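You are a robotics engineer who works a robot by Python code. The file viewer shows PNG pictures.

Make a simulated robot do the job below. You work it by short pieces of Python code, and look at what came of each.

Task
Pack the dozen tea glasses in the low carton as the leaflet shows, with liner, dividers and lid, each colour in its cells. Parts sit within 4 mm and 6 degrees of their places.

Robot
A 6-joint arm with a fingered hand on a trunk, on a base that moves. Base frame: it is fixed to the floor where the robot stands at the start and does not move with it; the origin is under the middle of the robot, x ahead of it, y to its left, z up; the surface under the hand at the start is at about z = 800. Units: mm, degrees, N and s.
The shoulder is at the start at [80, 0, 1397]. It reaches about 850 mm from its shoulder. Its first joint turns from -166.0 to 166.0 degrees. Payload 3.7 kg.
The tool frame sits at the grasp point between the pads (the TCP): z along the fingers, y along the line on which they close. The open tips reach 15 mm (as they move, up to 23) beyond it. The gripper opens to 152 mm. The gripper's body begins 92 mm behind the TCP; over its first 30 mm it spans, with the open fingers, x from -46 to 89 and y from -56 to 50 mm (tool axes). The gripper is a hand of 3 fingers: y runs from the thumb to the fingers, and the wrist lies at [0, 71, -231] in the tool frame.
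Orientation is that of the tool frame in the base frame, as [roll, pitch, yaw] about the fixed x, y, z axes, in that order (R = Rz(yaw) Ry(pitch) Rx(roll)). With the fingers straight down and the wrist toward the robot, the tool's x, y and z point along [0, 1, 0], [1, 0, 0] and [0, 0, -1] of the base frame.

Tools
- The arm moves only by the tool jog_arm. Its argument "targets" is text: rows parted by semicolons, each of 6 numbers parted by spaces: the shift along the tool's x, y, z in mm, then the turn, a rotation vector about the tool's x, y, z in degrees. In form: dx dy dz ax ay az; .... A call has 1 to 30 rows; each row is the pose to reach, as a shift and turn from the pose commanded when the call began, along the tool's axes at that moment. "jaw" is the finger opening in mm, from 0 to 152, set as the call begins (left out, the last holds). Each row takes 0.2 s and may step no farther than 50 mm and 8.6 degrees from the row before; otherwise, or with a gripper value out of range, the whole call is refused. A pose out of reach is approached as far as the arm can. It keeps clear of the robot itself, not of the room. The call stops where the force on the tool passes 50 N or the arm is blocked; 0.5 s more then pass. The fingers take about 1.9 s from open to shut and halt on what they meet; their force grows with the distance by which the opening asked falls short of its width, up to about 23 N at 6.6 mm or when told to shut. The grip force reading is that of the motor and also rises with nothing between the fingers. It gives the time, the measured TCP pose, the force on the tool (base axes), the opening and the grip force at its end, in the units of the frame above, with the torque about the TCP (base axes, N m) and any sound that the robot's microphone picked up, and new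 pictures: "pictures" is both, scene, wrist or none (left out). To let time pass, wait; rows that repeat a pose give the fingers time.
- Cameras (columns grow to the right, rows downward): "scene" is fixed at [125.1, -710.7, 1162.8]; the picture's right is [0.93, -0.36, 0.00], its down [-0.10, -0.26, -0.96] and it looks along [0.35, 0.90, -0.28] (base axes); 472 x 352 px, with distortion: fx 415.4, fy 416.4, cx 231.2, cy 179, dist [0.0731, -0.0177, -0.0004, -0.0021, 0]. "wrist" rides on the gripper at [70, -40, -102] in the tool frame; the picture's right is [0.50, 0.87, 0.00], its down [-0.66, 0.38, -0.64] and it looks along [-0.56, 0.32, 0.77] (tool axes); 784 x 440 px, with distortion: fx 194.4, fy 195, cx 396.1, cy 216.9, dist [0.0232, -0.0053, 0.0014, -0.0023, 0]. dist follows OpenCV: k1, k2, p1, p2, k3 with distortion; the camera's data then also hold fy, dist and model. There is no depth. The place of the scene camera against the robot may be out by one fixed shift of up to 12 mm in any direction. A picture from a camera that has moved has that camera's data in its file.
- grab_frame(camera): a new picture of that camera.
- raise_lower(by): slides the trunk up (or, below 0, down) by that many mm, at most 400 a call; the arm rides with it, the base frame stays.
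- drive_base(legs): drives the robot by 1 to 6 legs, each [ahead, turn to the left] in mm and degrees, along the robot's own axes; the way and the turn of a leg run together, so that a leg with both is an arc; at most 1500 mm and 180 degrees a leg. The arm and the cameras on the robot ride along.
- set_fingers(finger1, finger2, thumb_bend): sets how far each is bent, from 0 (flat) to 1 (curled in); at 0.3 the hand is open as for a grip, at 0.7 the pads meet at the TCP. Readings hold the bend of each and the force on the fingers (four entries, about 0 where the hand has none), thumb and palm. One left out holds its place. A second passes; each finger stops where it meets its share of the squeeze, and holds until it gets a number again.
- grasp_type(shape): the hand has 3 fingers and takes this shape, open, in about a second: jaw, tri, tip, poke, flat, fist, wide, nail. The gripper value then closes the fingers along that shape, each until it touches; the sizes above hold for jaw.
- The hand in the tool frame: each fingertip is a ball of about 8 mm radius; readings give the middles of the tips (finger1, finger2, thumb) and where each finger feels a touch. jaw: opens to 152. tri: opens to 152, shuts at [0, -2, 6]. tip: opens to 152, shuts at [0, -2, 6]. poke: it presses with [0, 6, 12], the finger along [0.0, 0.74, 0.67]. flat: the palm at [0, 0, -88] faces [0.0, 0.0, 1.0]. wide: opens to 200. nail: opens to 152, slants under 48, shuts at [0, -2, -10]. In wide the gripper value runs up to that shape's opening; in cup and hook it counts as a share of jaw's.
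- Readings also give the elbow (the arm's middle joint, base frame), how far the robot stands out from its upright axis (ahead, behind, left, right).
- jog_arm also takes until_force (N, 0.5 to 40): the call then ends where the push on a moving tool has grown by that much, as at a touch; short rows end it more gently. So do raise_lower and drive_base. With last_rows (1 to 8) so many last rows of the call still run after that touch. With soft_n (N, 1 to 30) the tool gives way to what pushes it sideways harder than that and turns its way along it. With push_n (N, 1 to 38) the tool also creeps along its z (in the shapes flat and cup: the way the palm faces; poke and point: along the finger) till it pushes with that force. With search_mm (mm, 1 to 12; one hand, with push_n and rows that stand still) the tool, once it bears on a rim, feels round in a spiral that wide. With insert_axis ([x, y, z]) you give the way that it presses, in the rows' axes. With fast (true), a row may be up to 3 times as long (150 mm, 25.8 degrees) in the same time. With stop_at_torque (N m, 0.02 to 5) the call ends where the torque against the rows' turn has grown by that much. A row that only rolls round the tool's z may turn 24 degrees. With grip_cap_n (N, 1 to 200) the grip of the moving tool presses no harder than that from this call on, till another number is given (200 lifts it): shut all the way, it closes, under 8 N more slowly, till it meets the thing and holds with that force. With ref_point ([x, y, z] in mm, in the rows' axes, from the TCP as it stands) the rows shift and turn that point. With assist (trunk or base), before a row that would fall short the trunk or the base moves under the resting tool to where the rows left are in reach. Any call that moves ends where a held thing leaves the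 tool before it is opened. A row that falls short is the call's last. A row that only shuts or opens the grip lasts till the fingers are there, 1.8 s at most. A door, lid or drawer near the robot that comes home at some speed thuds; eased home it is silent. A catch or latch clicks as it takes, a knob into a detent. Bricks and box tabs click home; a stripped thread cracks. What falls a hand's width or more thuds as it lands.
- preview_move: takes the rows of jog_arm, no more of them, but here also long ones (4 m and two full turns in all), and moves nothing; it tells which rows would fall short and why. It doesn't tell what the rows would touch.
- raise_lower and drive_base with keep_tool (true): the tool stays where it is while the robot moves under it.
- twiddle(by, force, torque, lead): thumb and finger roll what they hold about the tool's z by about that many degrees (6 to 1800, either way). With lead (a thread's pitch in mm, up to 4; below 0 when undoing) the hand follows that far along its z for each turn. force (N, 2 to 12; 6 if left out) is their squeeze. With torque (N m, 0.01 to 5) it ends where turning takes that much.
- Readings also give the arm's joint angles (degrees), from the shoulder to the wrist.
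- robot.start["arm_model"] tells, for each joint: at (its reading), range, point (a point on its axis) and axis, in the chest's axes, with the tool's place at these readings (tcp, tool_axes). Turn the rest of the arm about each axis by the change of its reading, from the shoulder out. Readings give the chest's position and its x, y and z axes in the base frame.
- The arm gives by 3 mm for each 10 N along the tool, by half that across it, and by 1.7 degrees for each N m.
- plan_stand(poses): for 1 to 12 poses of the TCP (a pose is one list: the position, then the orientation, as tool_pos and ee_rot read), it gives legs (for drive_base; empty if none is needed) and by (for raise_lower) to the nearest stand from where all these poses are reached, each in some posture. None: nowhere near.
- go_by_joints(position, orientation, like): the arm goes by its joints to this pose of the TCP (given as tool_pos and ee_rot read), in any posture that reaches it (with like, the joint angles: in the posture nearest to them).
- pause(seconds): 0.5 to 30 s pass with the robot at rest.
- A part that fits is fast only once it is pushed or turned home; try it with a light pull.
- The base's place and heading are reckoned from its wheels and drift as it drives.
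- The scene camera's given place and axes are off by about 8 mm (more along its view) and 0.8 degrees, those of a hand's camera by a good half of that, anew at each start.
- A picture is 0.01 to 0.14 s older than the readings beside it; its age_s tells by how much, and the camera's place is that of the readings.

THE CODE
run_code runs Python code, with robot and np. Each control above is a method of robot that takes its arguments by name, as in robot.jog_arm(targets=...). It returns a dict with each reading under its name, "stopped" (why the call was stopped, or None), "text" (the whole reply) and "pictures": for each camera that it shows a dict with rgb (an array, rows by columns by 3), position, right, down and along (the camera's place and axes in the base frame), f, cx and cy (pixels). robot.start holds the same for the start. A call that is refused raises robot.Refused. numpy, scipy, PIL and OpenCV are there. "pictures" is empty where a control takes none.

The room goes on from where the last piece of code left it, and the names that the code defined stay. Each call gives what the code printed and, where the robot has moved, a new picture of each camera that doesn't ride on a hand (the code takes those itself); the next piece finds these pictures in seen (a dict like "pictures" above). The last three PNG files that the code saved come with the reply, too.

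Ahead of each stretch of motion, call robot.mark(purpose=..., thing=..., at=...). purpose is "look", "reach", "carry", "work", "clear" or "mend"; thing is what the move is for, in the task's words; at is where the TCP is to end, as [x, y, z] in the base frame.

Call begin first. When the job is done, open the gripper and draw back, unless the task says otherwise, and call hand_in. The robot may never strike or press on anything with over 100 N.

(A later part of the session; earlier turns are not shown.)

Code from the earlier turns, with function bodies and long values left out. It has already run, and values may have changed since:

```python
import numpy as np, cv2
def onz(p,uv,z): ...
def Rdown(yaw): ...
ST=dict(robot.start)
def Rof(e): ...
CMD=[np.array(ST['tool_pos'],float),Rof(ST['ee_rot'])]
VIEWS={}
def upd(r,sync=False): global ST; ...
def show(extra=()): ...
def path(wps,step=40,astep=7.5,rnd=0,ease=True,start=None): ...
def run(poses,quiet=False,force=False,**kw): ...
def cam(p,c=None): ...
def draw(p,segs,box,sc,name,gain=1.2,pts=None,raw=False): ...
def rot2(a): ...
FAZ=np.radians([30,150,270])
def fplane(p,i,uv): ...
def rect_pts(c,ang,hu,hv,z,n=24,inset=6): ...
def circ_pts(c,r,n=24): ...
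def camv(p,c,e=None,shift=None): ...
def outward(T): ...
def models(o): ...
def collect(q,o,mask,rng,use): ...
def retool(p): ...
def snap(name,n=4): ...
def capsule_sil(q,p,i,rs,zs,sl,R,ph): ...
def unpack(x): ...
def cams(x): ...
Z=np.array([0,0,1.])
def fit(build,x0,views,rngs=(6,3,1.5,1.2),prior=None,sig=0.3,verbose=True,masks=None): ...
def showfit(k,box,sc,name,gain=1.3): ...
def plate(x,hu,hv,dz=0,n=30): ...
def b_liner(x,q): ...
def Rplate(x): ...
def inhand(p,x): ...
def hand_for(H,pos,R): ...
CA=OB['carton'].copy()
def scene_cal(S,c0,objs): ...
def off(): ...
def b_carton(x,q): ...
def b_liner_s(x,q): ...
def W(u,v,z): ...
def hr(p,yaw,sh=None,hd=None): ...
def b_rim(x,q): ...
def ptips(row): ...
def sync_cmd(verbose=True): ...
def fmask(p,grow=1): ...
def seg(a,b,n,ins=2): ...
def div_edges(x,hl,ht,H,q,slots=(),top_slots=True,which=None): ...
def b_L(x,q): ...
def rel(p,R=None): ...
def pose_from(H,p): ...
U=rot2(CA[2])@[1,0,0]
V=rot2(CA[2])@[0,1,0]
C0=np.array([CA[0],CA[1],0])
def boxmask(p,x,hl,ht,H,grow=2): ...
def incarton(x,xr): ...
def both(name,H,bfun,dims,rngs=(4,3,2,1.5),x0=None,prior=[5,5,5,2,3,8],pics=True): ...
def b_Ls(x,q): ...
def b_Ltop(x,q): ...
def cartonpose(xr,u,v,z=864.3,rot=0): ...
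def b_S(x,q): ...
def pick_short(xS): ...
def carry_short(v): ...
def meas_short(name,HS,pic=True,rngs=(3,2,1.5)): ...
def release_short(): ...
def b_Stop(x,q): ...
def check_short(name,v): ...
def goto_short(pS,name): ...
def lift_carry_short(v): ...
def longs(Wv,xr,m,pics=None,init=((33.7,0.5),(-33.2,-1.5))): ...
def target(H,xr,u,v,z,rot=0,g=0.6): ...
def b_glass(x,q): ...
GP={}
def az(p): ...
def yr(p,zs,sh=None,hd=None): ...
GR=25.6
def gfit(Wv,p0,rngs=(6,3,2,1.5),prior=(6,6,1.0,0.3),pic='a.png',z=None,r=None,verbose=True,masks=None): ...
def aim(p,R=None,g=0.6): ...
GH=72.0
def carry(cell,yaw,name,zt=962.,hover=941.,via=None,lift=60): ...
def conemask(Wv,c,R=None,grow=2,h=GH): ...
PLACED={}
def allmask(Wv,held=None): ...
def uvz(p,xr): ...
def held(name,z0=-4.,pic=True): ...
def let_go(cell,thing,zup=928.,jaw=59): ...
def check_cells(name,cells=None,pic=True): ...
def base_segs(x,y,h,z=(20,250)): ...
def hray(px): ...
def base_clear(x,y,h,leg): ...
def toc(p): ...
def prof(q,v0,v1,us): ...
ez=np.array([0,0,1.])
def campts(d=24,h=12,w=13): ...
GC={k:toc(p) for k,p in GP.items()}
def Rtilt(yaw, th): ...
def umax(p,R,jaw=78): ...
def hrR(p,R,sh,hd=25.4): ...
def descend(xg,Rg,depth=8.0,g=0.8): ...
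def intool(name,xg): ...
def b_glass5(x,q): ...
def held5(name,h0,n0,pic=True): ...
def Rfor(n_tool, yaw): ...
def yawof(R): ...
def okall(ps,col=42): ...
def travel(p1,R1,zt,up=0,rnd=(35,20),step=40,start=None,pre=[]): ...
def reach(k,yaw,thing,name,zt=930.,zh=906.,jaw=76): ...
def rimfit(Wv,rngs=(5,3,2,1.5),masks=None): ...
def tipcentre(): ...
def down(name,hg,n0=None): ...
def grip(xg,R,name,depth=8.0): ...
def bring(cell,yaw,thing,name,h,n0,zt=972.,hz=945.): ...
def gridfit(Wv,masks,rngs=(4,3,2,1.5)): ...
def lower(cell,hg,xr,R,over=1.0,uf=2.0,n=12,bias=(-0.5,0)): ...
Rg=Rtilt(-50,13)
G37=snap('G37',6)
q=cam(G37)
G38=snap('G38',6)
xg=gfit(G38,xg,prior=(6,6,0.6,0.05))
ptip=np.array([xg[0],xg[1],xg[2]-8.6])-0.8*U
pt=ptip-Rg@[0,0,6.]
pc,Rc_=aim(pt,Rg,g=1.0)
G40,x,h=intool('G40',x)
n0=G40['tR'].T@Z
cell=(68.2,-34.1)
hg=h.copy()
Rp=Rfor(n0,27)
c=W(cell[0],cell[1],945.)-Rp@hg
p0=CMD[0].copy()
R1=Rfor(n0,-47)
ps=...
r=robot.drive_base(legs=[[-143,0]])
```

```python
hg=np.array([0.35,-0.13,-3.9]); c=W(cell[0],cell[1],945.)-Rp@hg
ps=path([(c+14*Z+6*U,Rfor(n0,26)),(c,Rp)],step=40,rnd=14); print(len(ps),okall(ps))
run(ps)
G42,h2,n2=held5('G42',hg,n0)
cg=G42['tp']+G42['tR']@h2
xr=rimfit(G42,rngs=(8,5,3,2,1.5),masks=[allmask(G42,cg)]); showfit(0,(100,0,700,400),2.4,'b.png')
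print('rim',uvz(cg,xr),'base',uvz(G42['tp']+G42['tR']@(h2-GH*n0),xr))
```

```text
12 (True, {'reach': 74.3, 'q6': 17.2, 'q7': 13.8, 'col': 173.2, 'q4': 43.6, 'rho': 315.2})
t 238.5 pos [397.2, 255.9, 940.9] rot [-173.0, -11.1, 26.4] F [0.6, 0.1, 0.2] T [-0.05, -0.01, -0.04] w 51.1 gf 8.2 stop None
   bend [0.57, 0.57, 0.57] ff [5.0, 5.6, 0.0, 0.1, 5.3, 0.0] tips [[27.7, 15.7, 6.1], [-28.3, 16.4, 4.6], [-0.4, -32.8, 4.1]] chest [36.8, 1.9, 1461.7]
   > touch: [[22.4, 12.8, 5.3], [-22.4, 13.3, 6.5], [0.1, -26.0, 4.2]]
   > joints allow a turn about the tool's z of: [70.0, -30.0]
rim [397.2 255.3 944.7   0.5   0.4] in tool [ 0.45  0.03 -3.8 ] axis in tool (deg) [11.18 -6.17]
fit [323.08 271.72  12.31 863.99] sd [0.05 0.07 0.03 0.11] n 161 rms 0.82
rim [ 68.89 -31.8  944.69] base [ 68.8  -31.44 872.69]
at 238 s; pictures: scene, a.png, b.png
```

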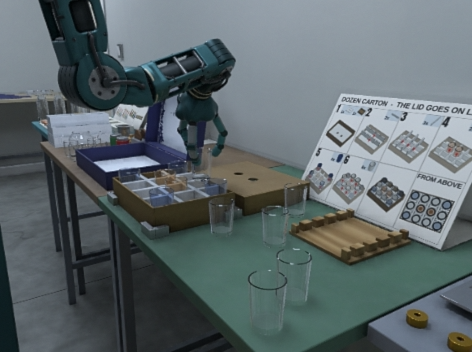

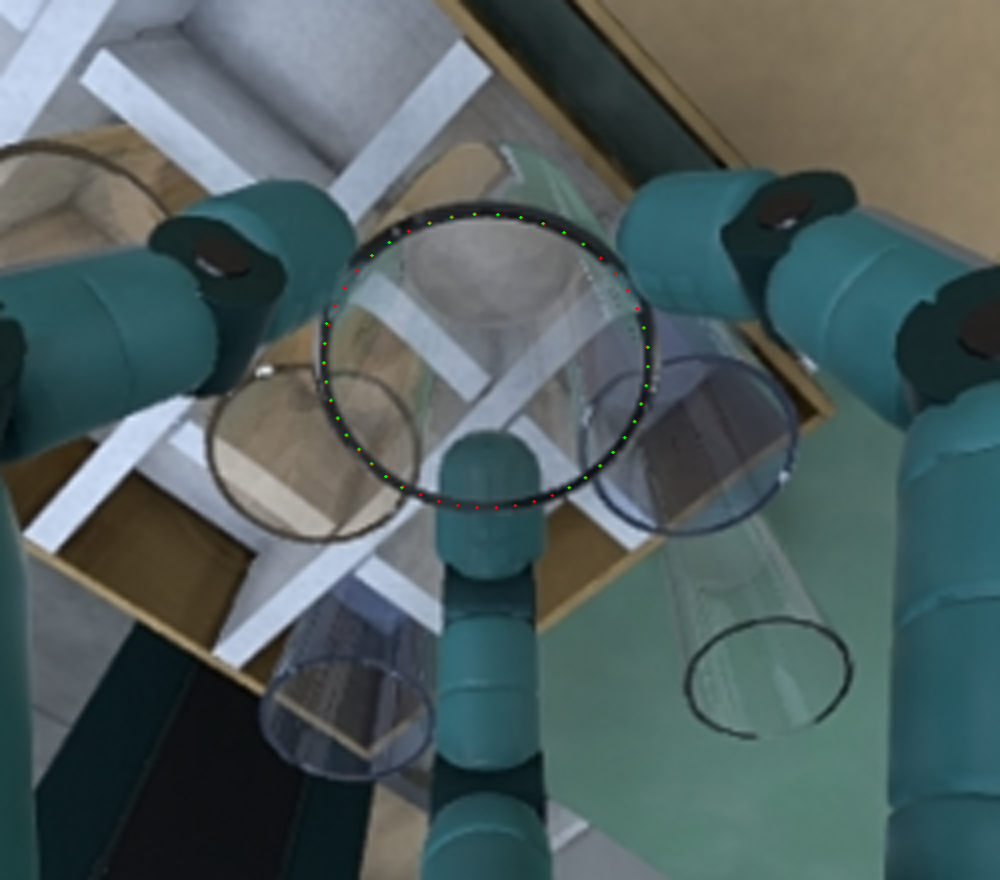

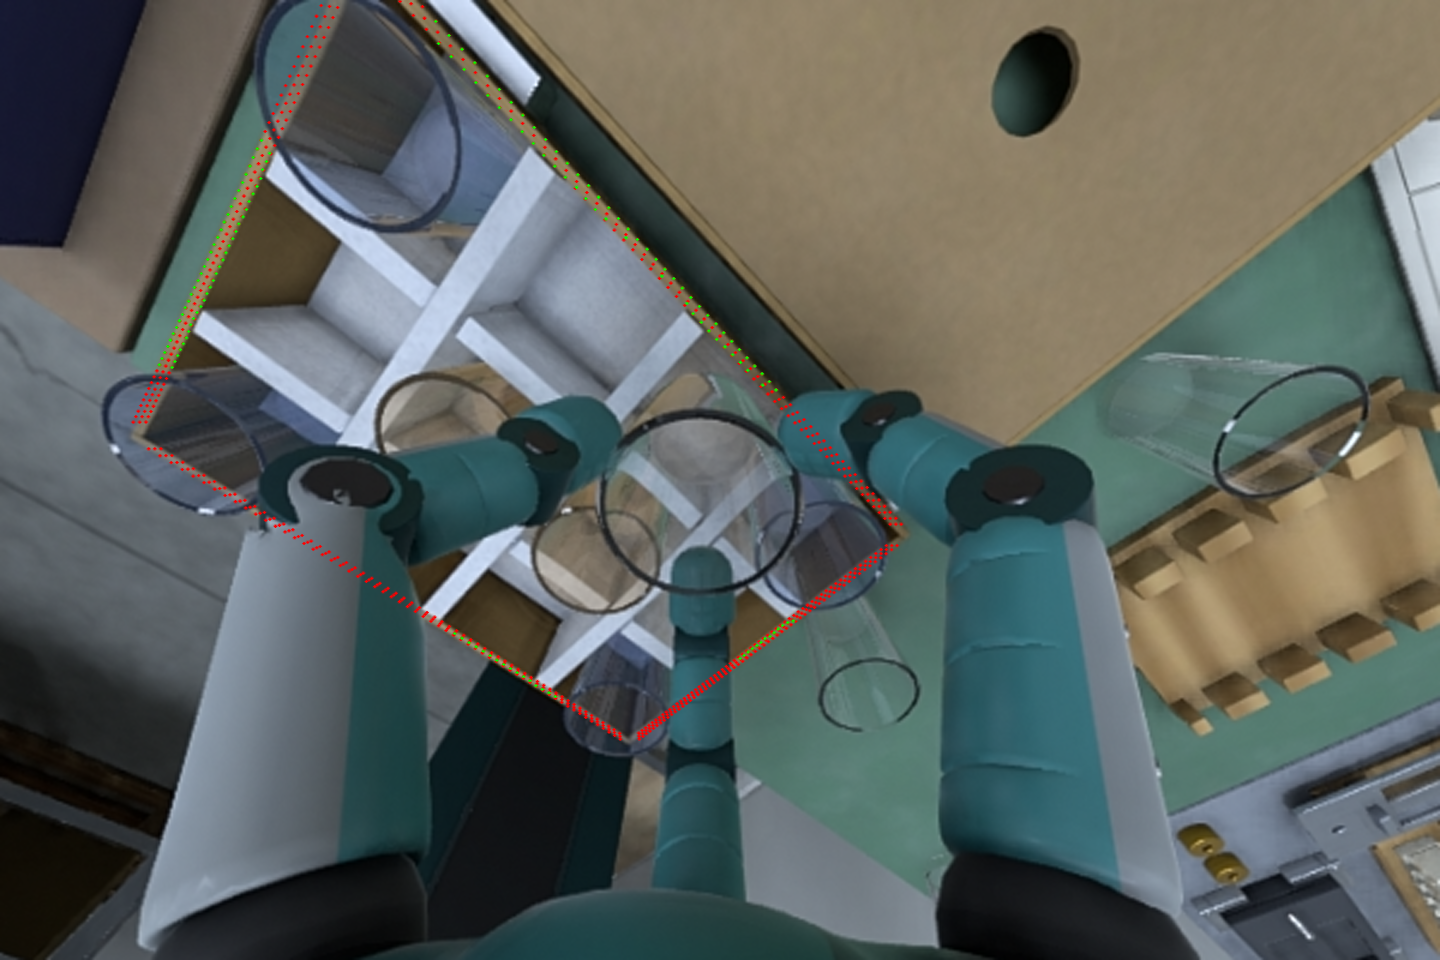

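```python
lower(cell,hg,xr,Rp,over=0.6,bias=(-0.3,-0.2))
G43,h2,n2=held5('G43',hg,n0)
cg=G43['tp']+G43['tR']@h2; xr=rimfit(G43,masks=[allmask(G43,cg)])
print('rim',uvz(cg,xr),'base',uvz(G43['tp']+G43['tR']@(h2-GH*n0),xr))
print([np.round(uvz(G43['tp']+G43['tR']@np.array(t),xr),1) for t in ST['fingertips']])
```

```text
t 241.4 pos [398.5, 251.1, 881.1] rot [-173.0, -11.1, 26.3] F [-0.5, 0.3, -0.8] T [-0.01, 0.02, 0.0] w 51.2 gf 7.7 stop None
   bend [0.57, 0.57, 0.57] ff [4.7, 5.6, 0.0, 0.0, 5.3, 0.0] tips [[28.3, 16.0, 4.6], [-28.3, 16.4, 4.6], [-0.4, -32.8, 4.1]] chest [36.8, 1.9, 1461.7]
   > touch: [[22.8, 13.8, 4.4], [-22.7, 12.9, 6.4], [-0.4, -26.1, 3.8]]
   > joints allow a turn about the tool's z of: [80.0, -50.0]
rim [398.5 250.6 885.2   0.9   0. ] in tool [ 0.56 -0.06 -4.1 ] axis in tool (deg) [10.66 -6.03]
fit [324.19 270.01  12.27 863.34] sd [0.05 0.11 0.03 0.11] n 128 rms 1.1
rim [ 68.46 -34.76 885.87] base [ 68.37 -34.4  813.87]
[array([100.5, -42.1, 880.8]), array([ 46.7, -55.9, 869.9]), array([ 60.2,  -2.3, 881.6])]
at 241 s; pictures: scene, a.png
```

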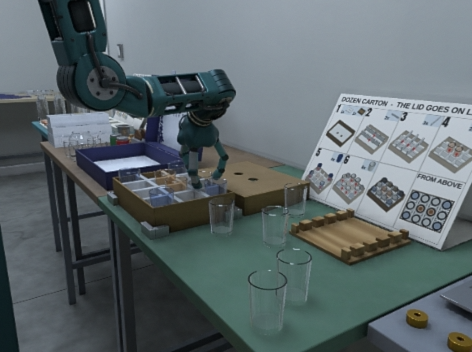

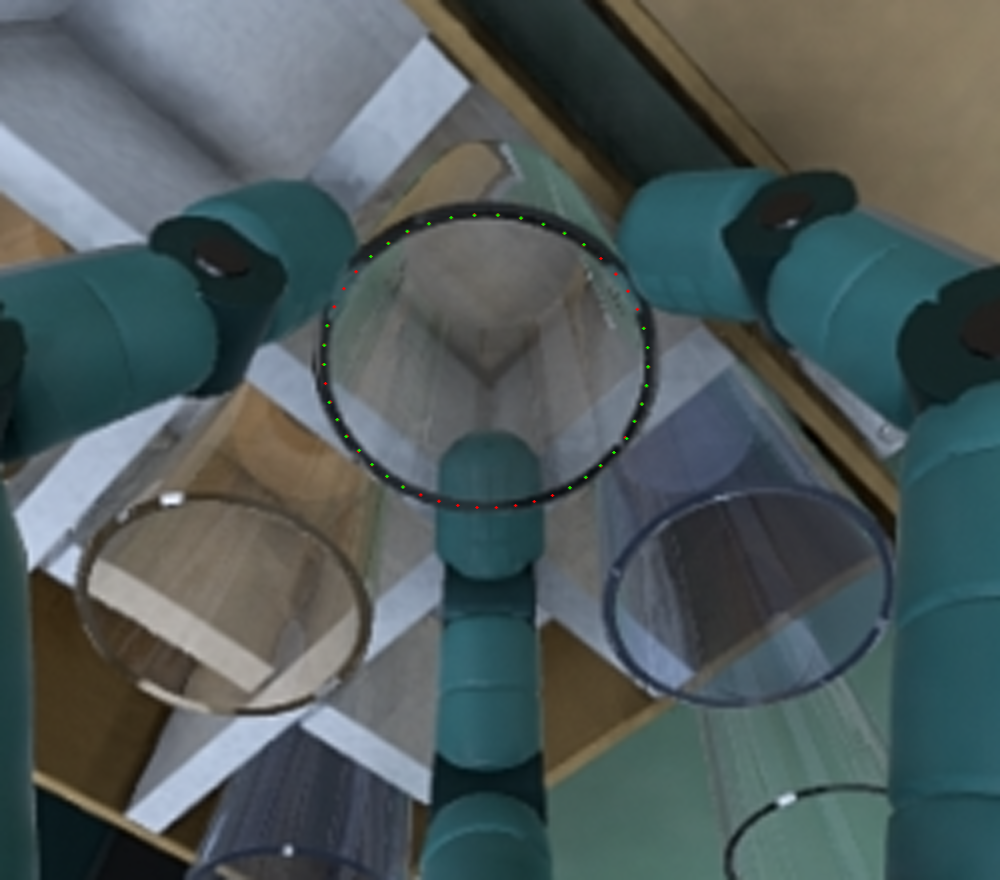

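```python
p0=CMD[0].copy(); Rc_=CMD[1]; e=-(U+V)/np.sqrt(2)
robot.mark(purpose='clear',thing='clear glass',at=[float(p0[0]),float(p0[1]),932.])
run([(p0+dz*Z+s*e,Rc_) for dz,s in ((0.3,0),(2,0),(5,0.3),(10,1.5),(20,2.5))]+[(p0+36*Z+2.5*e,Rfor(n0*[0.6,0.6,1],26)),(p0+51*Z+2.5*e,Rfor(n0*[0.2,0.2,1],24))],jaw=59)
PLACED[cell]=None
G44,xr,o=check_cells('G44')
```

```text
t 243.9 pos [396.8, 249.1, 932.4] rot [-178.6, -2.6, 24.0] F [-0.6, 0.7, -0.6] T [0.01, 0.01, 0.0] w 60.3 gf 0.1 stop None
   bend [0.55, 0.55, 0.54] ff [0.0, 0.0, 0.0, 0.1, 0.0, 0.0] tips [[31.8, 19.0, 5.4], [-33.1, 19.2, 6.7], [0.3, -37.3, 5.7]] chest [36.9, 2.0, 1461.7]
   > joints allow a turn about the tool's z of: [70.0, -20.0]
fit [322.87 271.22  12.37 863.09] sd [0.04 0.06 0.03 0.08] n 142 rms 0.81
(0, -34.1) off [-0.4 -0.9] z 886.4 n 47
(0, 34.1) off [2.1 0.6] z 886.7 n 19
(-68.2, -102.3) off [-1.4  1.4] z 886.9 n 32
(68.2, -102.3) off [0.8 0.5] z 886.7 n 32
(-68.2, 102.3) off [ 1.1 -0.1] z 886.4 n 27
(68.2, 102.3) off [ 0.5 -1.6] z 886.9 n 28
(68.2, -34.1) off [1.6 0.9] z 886.4 n 48
at 244 s; pictures: scene, b.png
```

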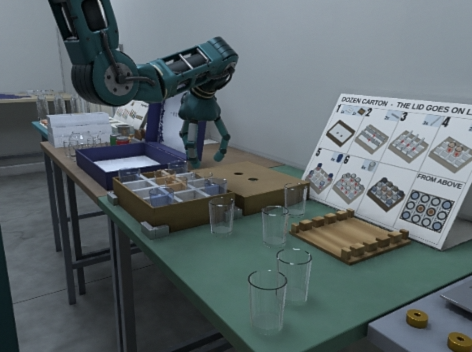

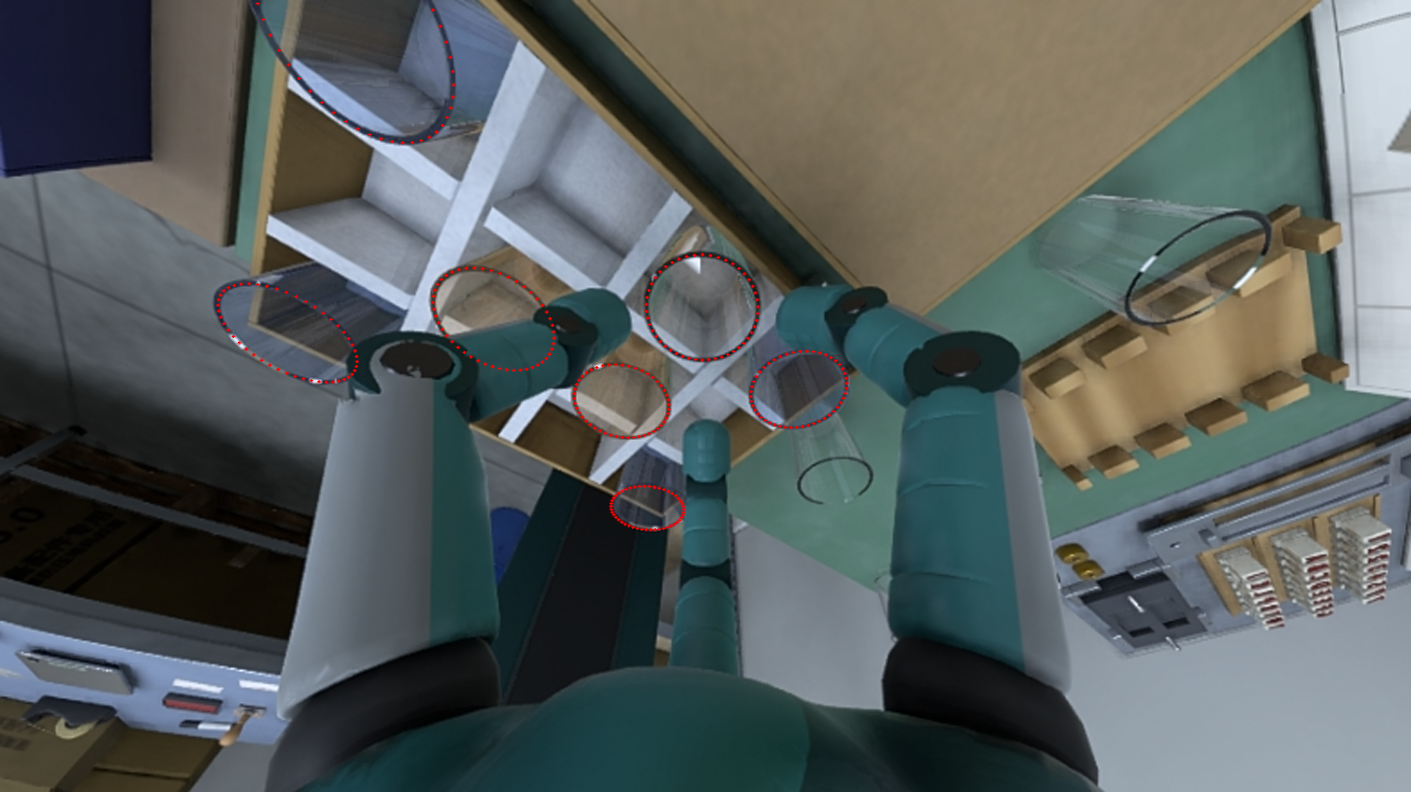

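```python
def setframe(x,y,a=None):
    global C0
    CA[0],CA[1]=x,y; C0=np.array([x,y,0.])
    for k in GP: GP[k]=W(GC[k][0],GC[k][1],873.)
setframe(323.6,271.2)
x=gfit(G44,GP['clear2'],prior=(6,6,0.5,0.05),pic=None); print('clear2',toc(x),GC['clear2'])
x=gfit(G44,GP['clear1'],prior=(6,6,0.5,0.05),pic=None); print('clear1',toc(x),GC['clear1'])
yaw=0
G45,xg=reach('clear1',yaw,'clear glass','G45',jaw=74)
```

```text
fit [590.67 128.79 872.63  25.58] sd [0.37 0.44 0.4  0.05] n 44 rms 0.61
clear2 [ 230.8 -195.8] [ 230.6 -201.9]
fit [392.66  88.34 872.86  25.59] sd [0.23 0.61 0.45 0.05] n 42 rms 0.15
clear1 [  28.7 -193.4] [  28.5 -193.5]
rows 7 bend 0 {'reach': 159.8, 'q6': 10.4, 'q7': 72.7, 'col': 137.9, 'q4': 38.7, 'rho': 284.1}
t 245.6 pos [392.5, 90.5, 905.0] rot [-179.9, 0.0, 0.0] F [-0.3, 0.2, -0.4] T [-0.01, -0.03, 0.02] w 73.8 gf 0.0 stop None
   bend [0.51, 0.51, 0.5] ff [0.0, 0.0, 0.1, 0.1, 0.0, 0.0] tips [[38.4, 22.2, 6.7], [-38.1, 21.7, 6.2], [0.3, -43.8, 5.9]] chest [36.8, 2.1, 1461.7]
   > joints allow a turn about the tool's z of: [70.0, -20.0]
fit [392.81  86.06 872.01  25.57] sd [0.22 0.16 0.4  0.05] n 52 rms 0.56
moved by [ 0.3 -2.1]
at 246 s; pictures: scene, a.png, b.png
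```

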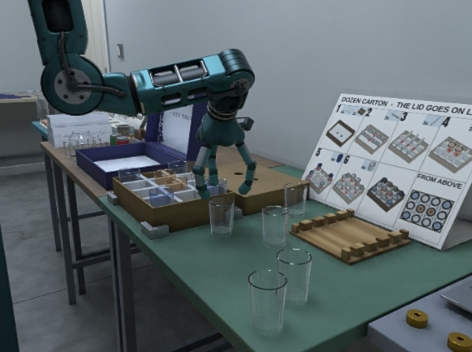

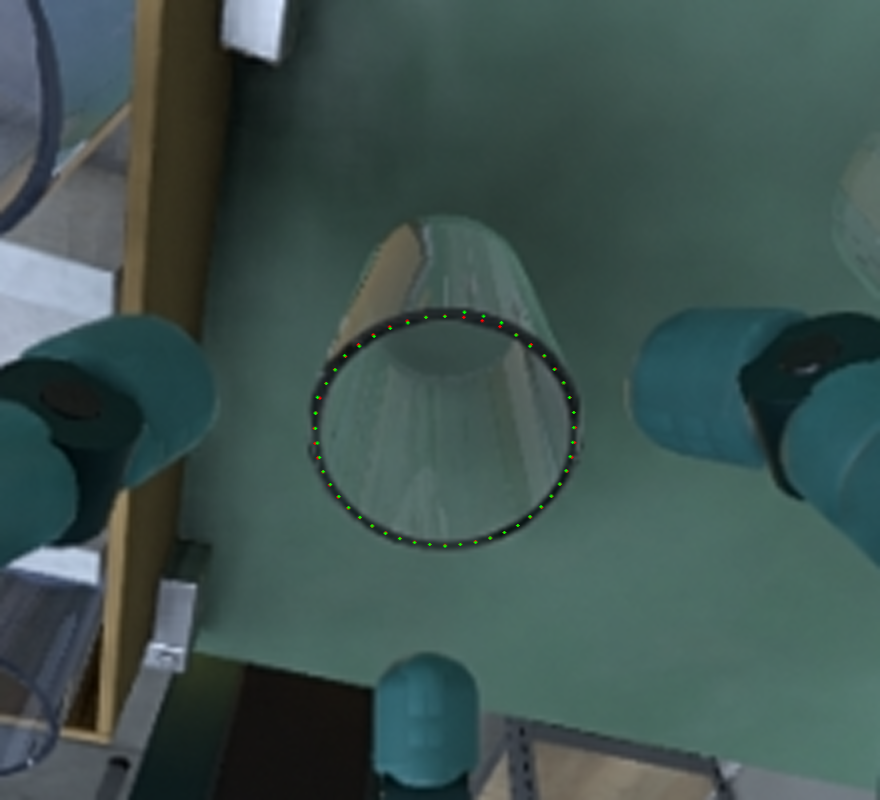

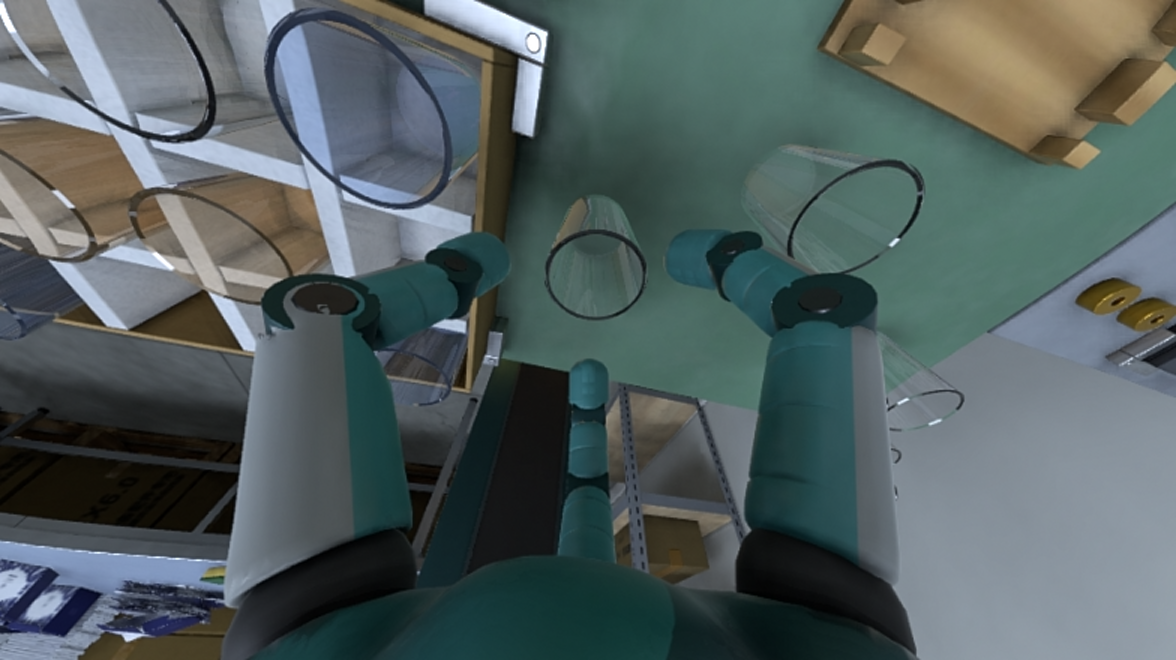

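```python
h,n0=grip(xg,Rdown(yaw),'G46',depth=7.2)
cell=(68.2,34.1)
hg,xr,Rp=bring(cell,42.2,'clear glass','G47',h,n0,zt=973.)
G47=VIEWS['G47']; x=gfit(G47,G47['tp']+G47['tR']@hg,rngs=(3,2,1.5),prior=(1,1,3,0.05),pic=None); print(G47['tR'].T@(x[:3]-G47['tp']))
```

```text
t 246.8 pos [393.3, 85.3, 873.1] rot [-179.9, -0.1, 0.0] F [0.0, 0.0, -0.1] T [-0.02, -0.01, -0.03] w 73.8 gf 0.1 stop None
   bend [0.51, 0.51, 0.5] ff [0.0, 0.1, 0.0, 0.1, 0.1, 0.1] tips [[38.4, 22.2, 6.7], [-38.1, 21.7, 6.2], [0.3, -43.8, 5.9]] chest [36.6, 1.8, 1461.7]
   > joints allow a turn about the tool's z of: [70.0, -30.0]
rim [392.4  85.8 872. ] in tool [-0.87 -0.52  1.09]
Traceback (most recent call last):
  File "code139", line 1, in <module>
    h,n0=grip(xg,Rdown(yaw),'G46',depth=7.2)
         ~~~~^^^^^^^^^^^^^^^^^^^^^^^^^^^^^^^
  File "code118", line 4, in grip
    if np.hypot(*h[:2])>3.5 or not(-7<h[2]<0.5): raise RuntimeError('off centre: '+str(h))
                                                 ^^^^^^^^^^^^^^^^^^^^^^^^^^^^^^^^^^^^^^^^^
RuntimeError: off centre: [-0.87 -0.52  1.09]
at 247 s; pictures: scene, a.png
```

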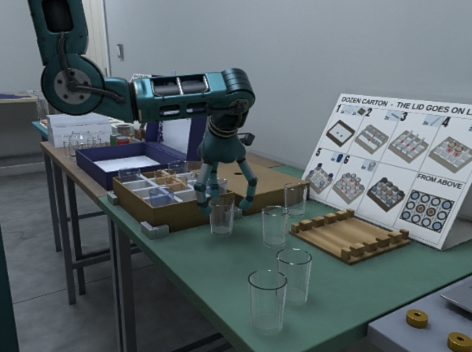

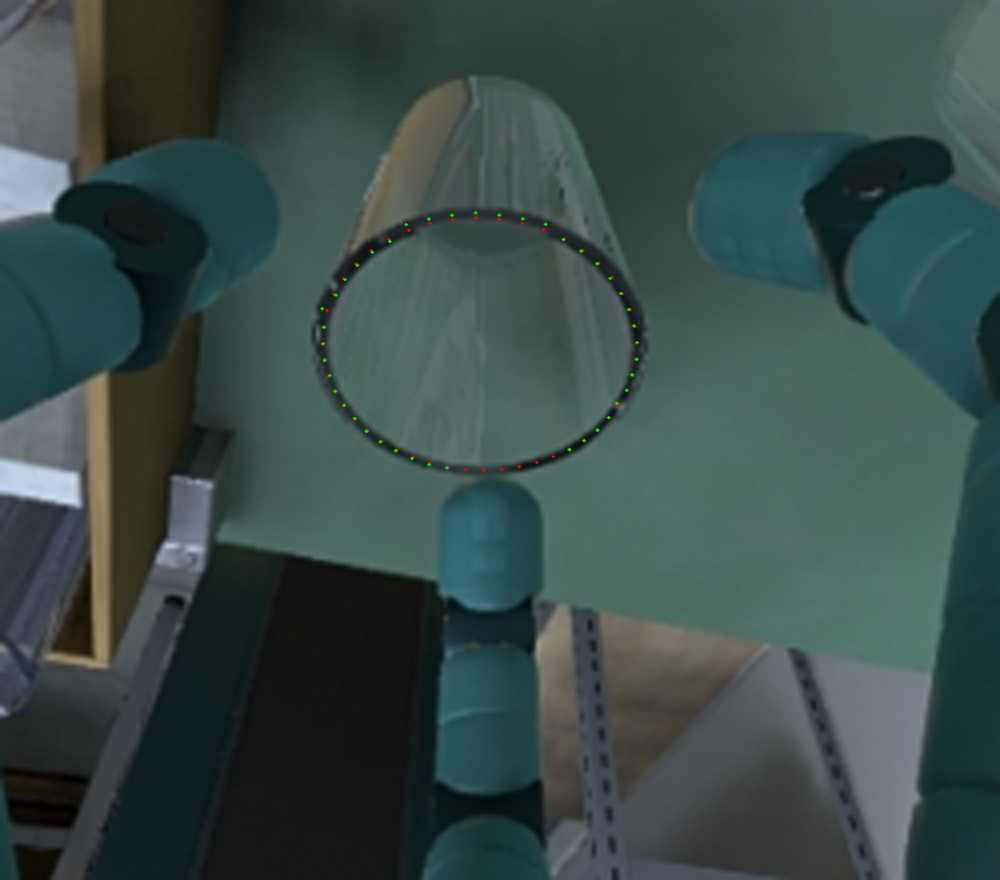

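```python
def close_on(h,want=-1.2):
    hz=0.5*h[2]+0.5*(ST['tool_pos'][2]-872.6); dz=want-hz
    z1=ST['tool_pos'][2]
    if abs(dz)<1.2: ps=[(CMD[0].copy(),CMD[1])]
    else: p=CMD[0]+dz*Z; ps=[(p,CMD[1]),(p,CMD[1])]
    run(ps,jaw=40,grip_cap_n=8)
    if min(ST['finger forces'][i] for i in (0,1,4))<1.0 or not 46<ST['width']<54: raise RuntimeError('poor grip')
    Wv=snap('grip',6); x=gfit(Wv,Wv['tp']+Wv['tR']@[0,0,want],rngs=(3,2,1.5),prior=(1,1,3,0.05),pic=None,verbose=False); hv=Wv['tR'].T@(x[:3]-Wv['tp'])
    hz=0.5*hv[2]+0.5*(ST['tool_pos'][2]-872.6); print('held',hv,tipcentre(),hz)
    if not -5.5<hz<1.0: raise RuntimeError('depth')
    return np.r_[(tipcentre()+hv[:2])/2,hz], Rof(ST['ee_rot']).T@Z
def grip(xg,R,name,depth=7.4):
    descend(xg,R,depth=depth)
    Wv,x,h=intool(name,np.r_[xg[:2],873.])
    if np.hypot(*h[:2])>3.5 or not(-6<h[2]<3): raise RuntimeError('off centre: '+str(h))
    return close_on(h)
def bring(cell,yaw,thing,name,h,n0,zt=972.,hz=945.):
    R=Rfor(n0,yaw); c=W(cell[0],cell[1],hz)-R@h
    p8=(CMD[0]+8*Z,CMD[1]); ps=travel(c,R,zt+h[2]+2,start=p8,pre=[p8],rnd=(30,12))
    robot.mark(purpose='carry',thing=thing,at=list(map(float,c-(hz-886)*Z)))
    run(ps)
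    d,xr=down(name,h); print('in tool',h,'off',d[:2]-cell); return h,xr,R
h,n0=close_on(np.array([-0.87,-0.52,1.09]))
cell=(68.2,34.1)
hg,xr,Rp=bring(cell,42.2,'clear glass','G47',h,n0,zt=973.)
```

```text
t 247.7 pos [392.6, 86.3, 869.9] rot [-179.9, 0.0, 0.0] F [0.0, -0.4, 0.5] T [-0.03, 0.0, -0.02] w 51.4 gf 7.3 stop None
   bend [0.57, 0.58, 0.56] ff [2.0, 2.8, 0.0, 0.0, 2.2, 0.0] tips [[29.3, 16.0, 5.8], [-28.1, 16.1, 5.2], [0.3, -32.6, 5.5]] chest [36.6, 1.7, 1461.6]
   > touch: [[22.8, 11.9, 4.9], [-21.4, 12.6, 5.6], [0.5, -27.9, 4.9]]
   > joints allow a turn about the tool's z of: [70.0, -30.0]
held [-0.36 -0.3  -1.04] [0.57 0.19] -1.8684910511397912
rows 12 bend 0 {'reach': 117.7, 'q6': 3.1, 'q7': 67.1, 'col': 138.2, 'q4': 31.9, 'rho': 284.2}
t 250.6 pos [382.9, 317.0, 941.6] rot [179.8, 0.1, 42.4] F [-0.3, -0.1, -0.4] T [0.02, -0.01, -0.02] w 50.8 gf 7.7 stop None
   bend [0.58, 0.58, 0.57] ff [5.3, 5.3, 0.1, 0.0, 5.5, 0.0] tips [[27.4, 16.3, 4.5], [-25.9, 16.5, 6.8], [0.3, -32.6, 5.5]] chest [36.6, 1.6, 1461.7]
   > touch: [[23.5, 12.8, 4.9], [-21.4, 11.7, 5.2], [-0.2, -26.7, 5.4]]
   > joints allow a turn about the tool's z of: [80.0, -20.0]
fit [323.34 269.78  12.39 862.94] sd [0.05 0.03 0.02 0.11] n 169 rms 0.84
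rim in carton [ 68.37  33.45 944.53]
in tool [ 0.1  -0.05 -1.87] off [ 0.17 -0.65]
at 251 s; pictures: scene, a.png
```

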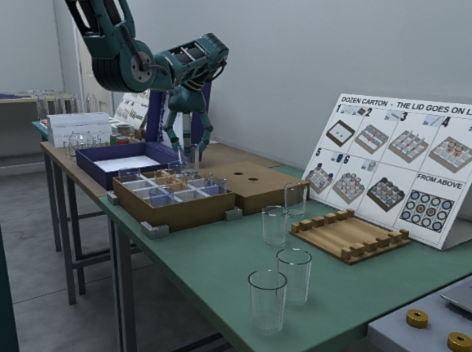

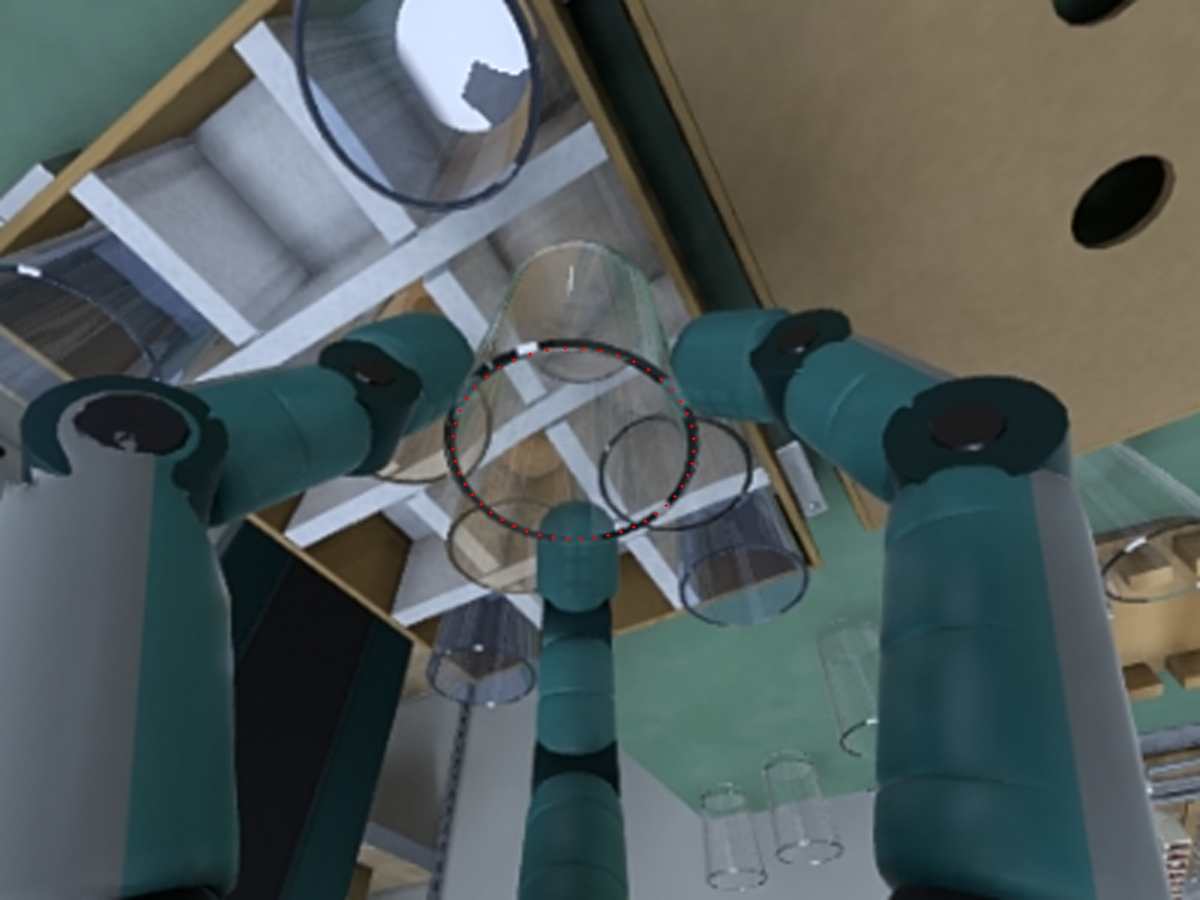

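```python
lower(cell,hg,xr,Rp,over=0.8,bias=(-0.6,0))
d,xr=down('G48',hg); print('off',d[:2]-cell)
```

```text
t 253.8 pos [379.9, 320.6, 883.8] rot [179.9, 0.0, 42.3] F [0.5, 0.5, -1.3] T [0.0, -0.03, 0.0] w 51.0 gf 8.1 stop stopped in row 12: the force on the tool changed by as much as was asked; the commanded pose now lies on the row's line, as far along as the tool got
   bend [0.58, 0.58, 0.56] ff [4.8, 5.5, 0.1, 0.1, 6.3, 0.0] tips [[27.4, 16.3, 4.5], [-25.9, 16.5, 6.8], [-0.3, -31.7, 5.1]] chest [36.6, 1.9, 1461.7]
   > touch: [[23.2, 12.8, 5.0], [-22.2, 12.3, 3.7], [-0.2, -26.2, 5.2]]
   > joints allow a turn about the tool's z of: [80.0, -40.0]
   > stopped in row 12: the force on the tool changed by as much as was asked; the commanded pose now lies on the row's line, as far along as the tool got
fit [321.64 271.01  12.32 863.77] sd [0.03 0.02 0.01 0.08] n 206 rms 0.9
rim in carton [ 67.56  36.12 885.9 ]
off [-0.64  2.02]
at 254 s; pictures: scene, a.png
```

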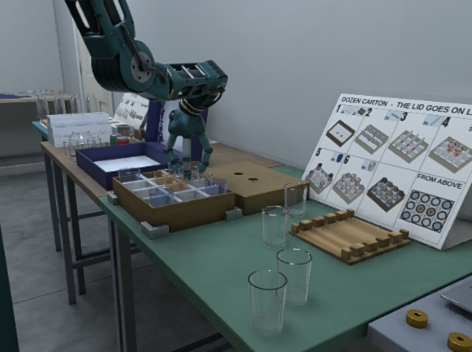

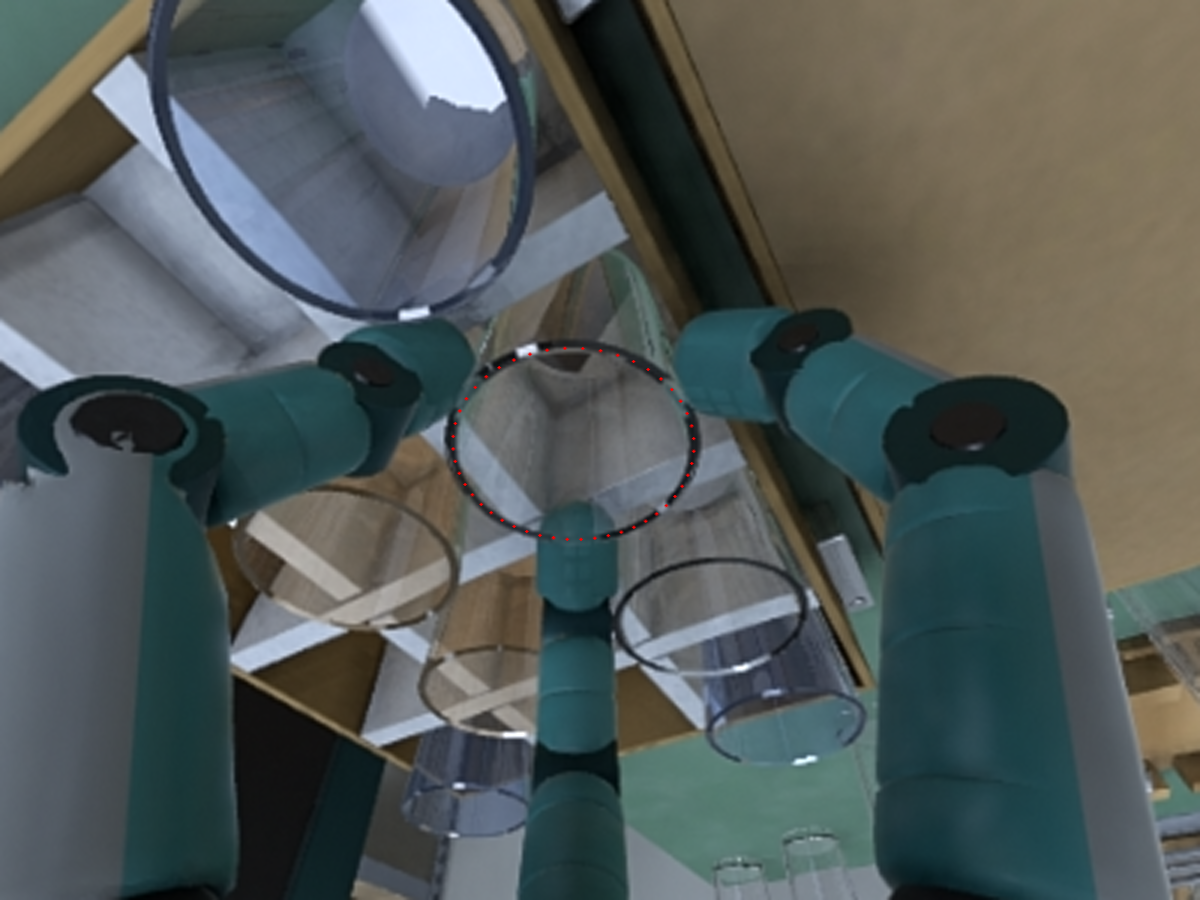

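```python
def room(Wv,xr,cell,opn=0.):
    out={}
    for c in PLACED:
        if abs(c[0]-cell[0])+abs(c[1]-cell[1])<70:
            x=gfit(Wv,cartonpose(xr,c[0],c[1],886.3)[:3],rngs=(4,3,2,1.5),prior=(3,3,0.5,0.05),pic=None,verbose=False); n=sum(len(d[1]) for d in fit.last[3][0])
            ring=circ_pts(x[:3],26.7,180)[0]; dm=[]
            for i,t in enumerate(ST['fingertips']):
                r=np.hypot(*t[:2])+opn; I=lambda v:np.interp(r,[8,21,41,84],v); e=np.array([np.cos(FAZ[i]),np.sin(FAZ[i]),0])
                P=np.vstack([np.linspace(r*e+6*ez,I([27,39,55,83])*e+I([-6,-7,-9,-13])*ez,25),np.linspace(I([27,39,55,83])*e+I([-6,-7,-9,-13])*ez,I([48,54,62,68])*e+I([-41,-42,-44,-47])*ez,25)])
                P=Wv['tp']+P@Wv['tR'].T; dm.append(np.linalg.norm(P[:,None]-ring[None],axis=2).min())
            print(c,'off',np.round(uvz(x,xr)[:2]-c,1),'z',round(uvz(x,xr)[2],1),'n',n,'axis-to-rim',np.round(dm,1))
G48=VIEWS['G48']; room(G48,xr,cell); 
x=gfit(G48,G48['tp']+G48['tR']@hg,rngs=(3,2,1.5),prior=(1,1,3,0.05),pic=None); print(uvz(x,xr),G48['tR'].T@(x[:3]-G48['tp']))
room(G48,xr,cell,3.5)
```

```text
(0, 34.1) off [1.8 0.7] z 886.0 n 32 axis-to-rim [71.3 29.7 31.2]
(68.2, 102.3) off [-0.  -0.4] z 886.5 n 40 axis-to-rim [47.  67.7  9.4]
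(68.2, -34.1) off [1.8 1.6] z 886.4 n 35 axis-to-rim [48.6 12.8 71.5]
fit [380.13 321.96 886.49  25.61] sd [0.15 0.27 0.38 0.05] n 33 rms 0.63
[ 68.01  37.3  886.72] [ 1.09 -0.85 -2.69]
(0, 34.1) off [1.8 0.7] z 886.0 n 32 axis-to-rim [74.8 30.  31.6]
(68.2, 102.3) off [-0.  -0.4] z 886.5 n 40 axis-to-rim [48.6 71.   8.6]
(68.2, -34.1) off [1.8 1.6] z 886.4 n 35 axis-to-rim [50.  12.  74.8]
at 254 s; pictures: none, as the robot has not moved
```

```python
p0=CMD[0].copy(); p=p0-2.5*V
run([(p0-1.3*V+0.4*Z,CMD[1]),(p,CMD[1])])
d,xr=down('G49',hg); print('off',d[:2]-cell); G49=VIEWS['G49']
x=gfit(G49,G49['tp']+G49['tR']@hg,rngs=(3,2,1.5),prior=(1,1,3,0.05),pic=None); print(uvz(x,xr),G49['tR'].T@(x[:3]-G49['tp'])); room(G49,xr,cell,3.5)
```

```text
t 254.7 pos [382.7, 318.1, 883.7] rot [179.9, 0.0, 42.3] F [0.2, -0.2, -1.4] T [0.01, -0.03, 0.01] w 50.9 gf 7.8 stop None
   bend [0.58, 0.58, 0.56] ff [4.8, 5.2, 0.0, 0.1, 6.2, 0.0] tips [[27.4, 16.3, 4.5], [-25.9, 16.5, 6.8], [-0.3, -31.7, 5.1]] chest [36.8, 1.9, 1461.7]
   > touch: [[24.0, 11.9, 4.5], [-22.2, 11.4, 5.6], [0.1, -25.9, 5.1]]
   > joints allow a turn about the tool's z of: [80.0, -40.0]
fit [323.91 270.58  12.32 863.29] sd [0.03 0.03 0.01 0.09] n 185 rms 0.82
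rim in carton [ 67.64  33.98 886.28]
off [-0.56 -0.12]
fit [382.87 319.39 886.3   25.61] sd [0.15 0.27 0.38 0.05] n 33 rms 0.61
[ 68.01  35.1  887.01] [ 0.99 -0.83 -2.6 ]
(0, 34.1) off [1.8 0.8] z 886.0 n 28 axis-to-rim [74.8 31.3 30.3]
(68.2, 102.3) off [-0.1 -0.4] z 886.5 n 41 axis-to-rim [50.4 73.  10.2]
(68.2, -34.1) off [1.9 1.6] z 886.4 n 33 axis-to-rim [48.  10.6 72.7]
at 255 s; pictures: scene, a.png
```

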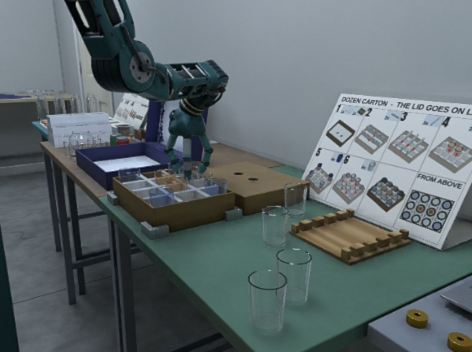

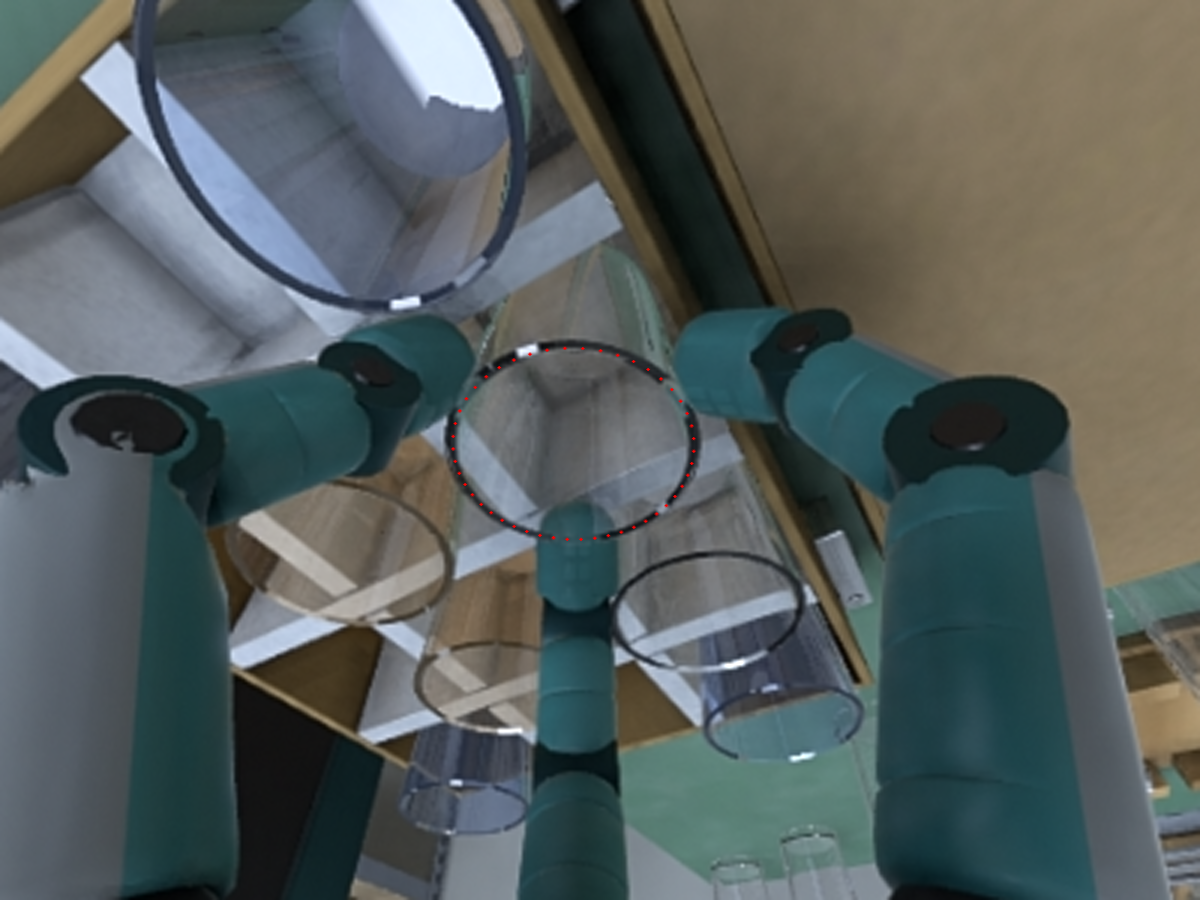

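```python
let_go(cell,'clear glass',jaw=57.5)
G50,xr,o=check_cells('G50',pic=False); draw(G50,[circ_pts(cartonpose(xr,*o[c])[:3],GR,48)[0] for c in o],(150,20,650,360),2.6,'c.png',1.3)
yaw=-6
G51,xg=reach('clear3',yaw,'clear glass','G51',jaw=74)
```

```text
t 257.0 pos [381.7, 318.1, 928.3] rot [179.9, 0.0, 42.3] F [-0.4, 0.2, 0.1] T [0.0, -0.01, -0.01] w 58.0 gf 0.1 stop None
   bend [0.55, 0.55, 0.55] ff [0.1, 0.0, 0.0, 0.0, 0.0, 0.0] tips [[31.9, 18.2, 5.9], [-31.2, 17.5, 6.4], [-0.4, -36.2, 6.4]] chest [36.7, 1.9, 1461.7]
   > joints allow a turn about the tool's z of: [80.0, -20.0]
fit [322.39 271.46  12.37 863.56] sd [0.04 0.03 0.02 0.1 ] n 202 rms 0.85
(0, -34.1) off [-0.2  0.1] z 886.5 n 24
(0, 34.1) off [2.2 1.4] z 886.7 n 25
(-68.2, -102.3) off [1.4 1.5] z 886.3 n 27
(68.2, -102.3) off [0.8 1.3] z 886.5 n 37
(-68.2, 102.3) off [-0.5 -0.3] z 886.5 n 22
(68.2, 102.3) off [ 0.1 -0.6] z 885.1 n 46
(68.2, -34.1) off [1.8 1.9] z 886.5 n 42
(68.2, 34.1) off [-0.5  0.2] z 886.0 n 48
rows 11 bend 0 {'reach': 111.2, 'q6': 7.3, 'q7': 78.5, 'col': 196.3, 'q4': 50.5, 'rho': 344.8}
t 259.6 pos [477.7, -4.9, 904.1] rot [-179.7, 0.3, -6.2] F [0.1, 0.4, -0.3] T [0.02, 0.0, 0.0] w 74.0 gf 0.1 stop None
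   bend [0.51, 0.51, 0.5] ff [0.0, 0.0, 0.0, 0.1, 0.0, 0.0] tips [[39.0, 22.2, 6.0], [-39.7, 21.7, 5.3], [0.0, -45.1, 6.3]] chest [36.8, 1.9, 1461.7]
   > joints allow a turn about the tool's z of: [80.0, -20.0]
fit [475.11  -2.71 872.06  25.58] sd [0.24 0.13 0.4  0.05] n 52 rms 0.57
moved by [ 0.5 -0.4]
at 260 s; pictures: scene, c.png, a.png, b.png
```

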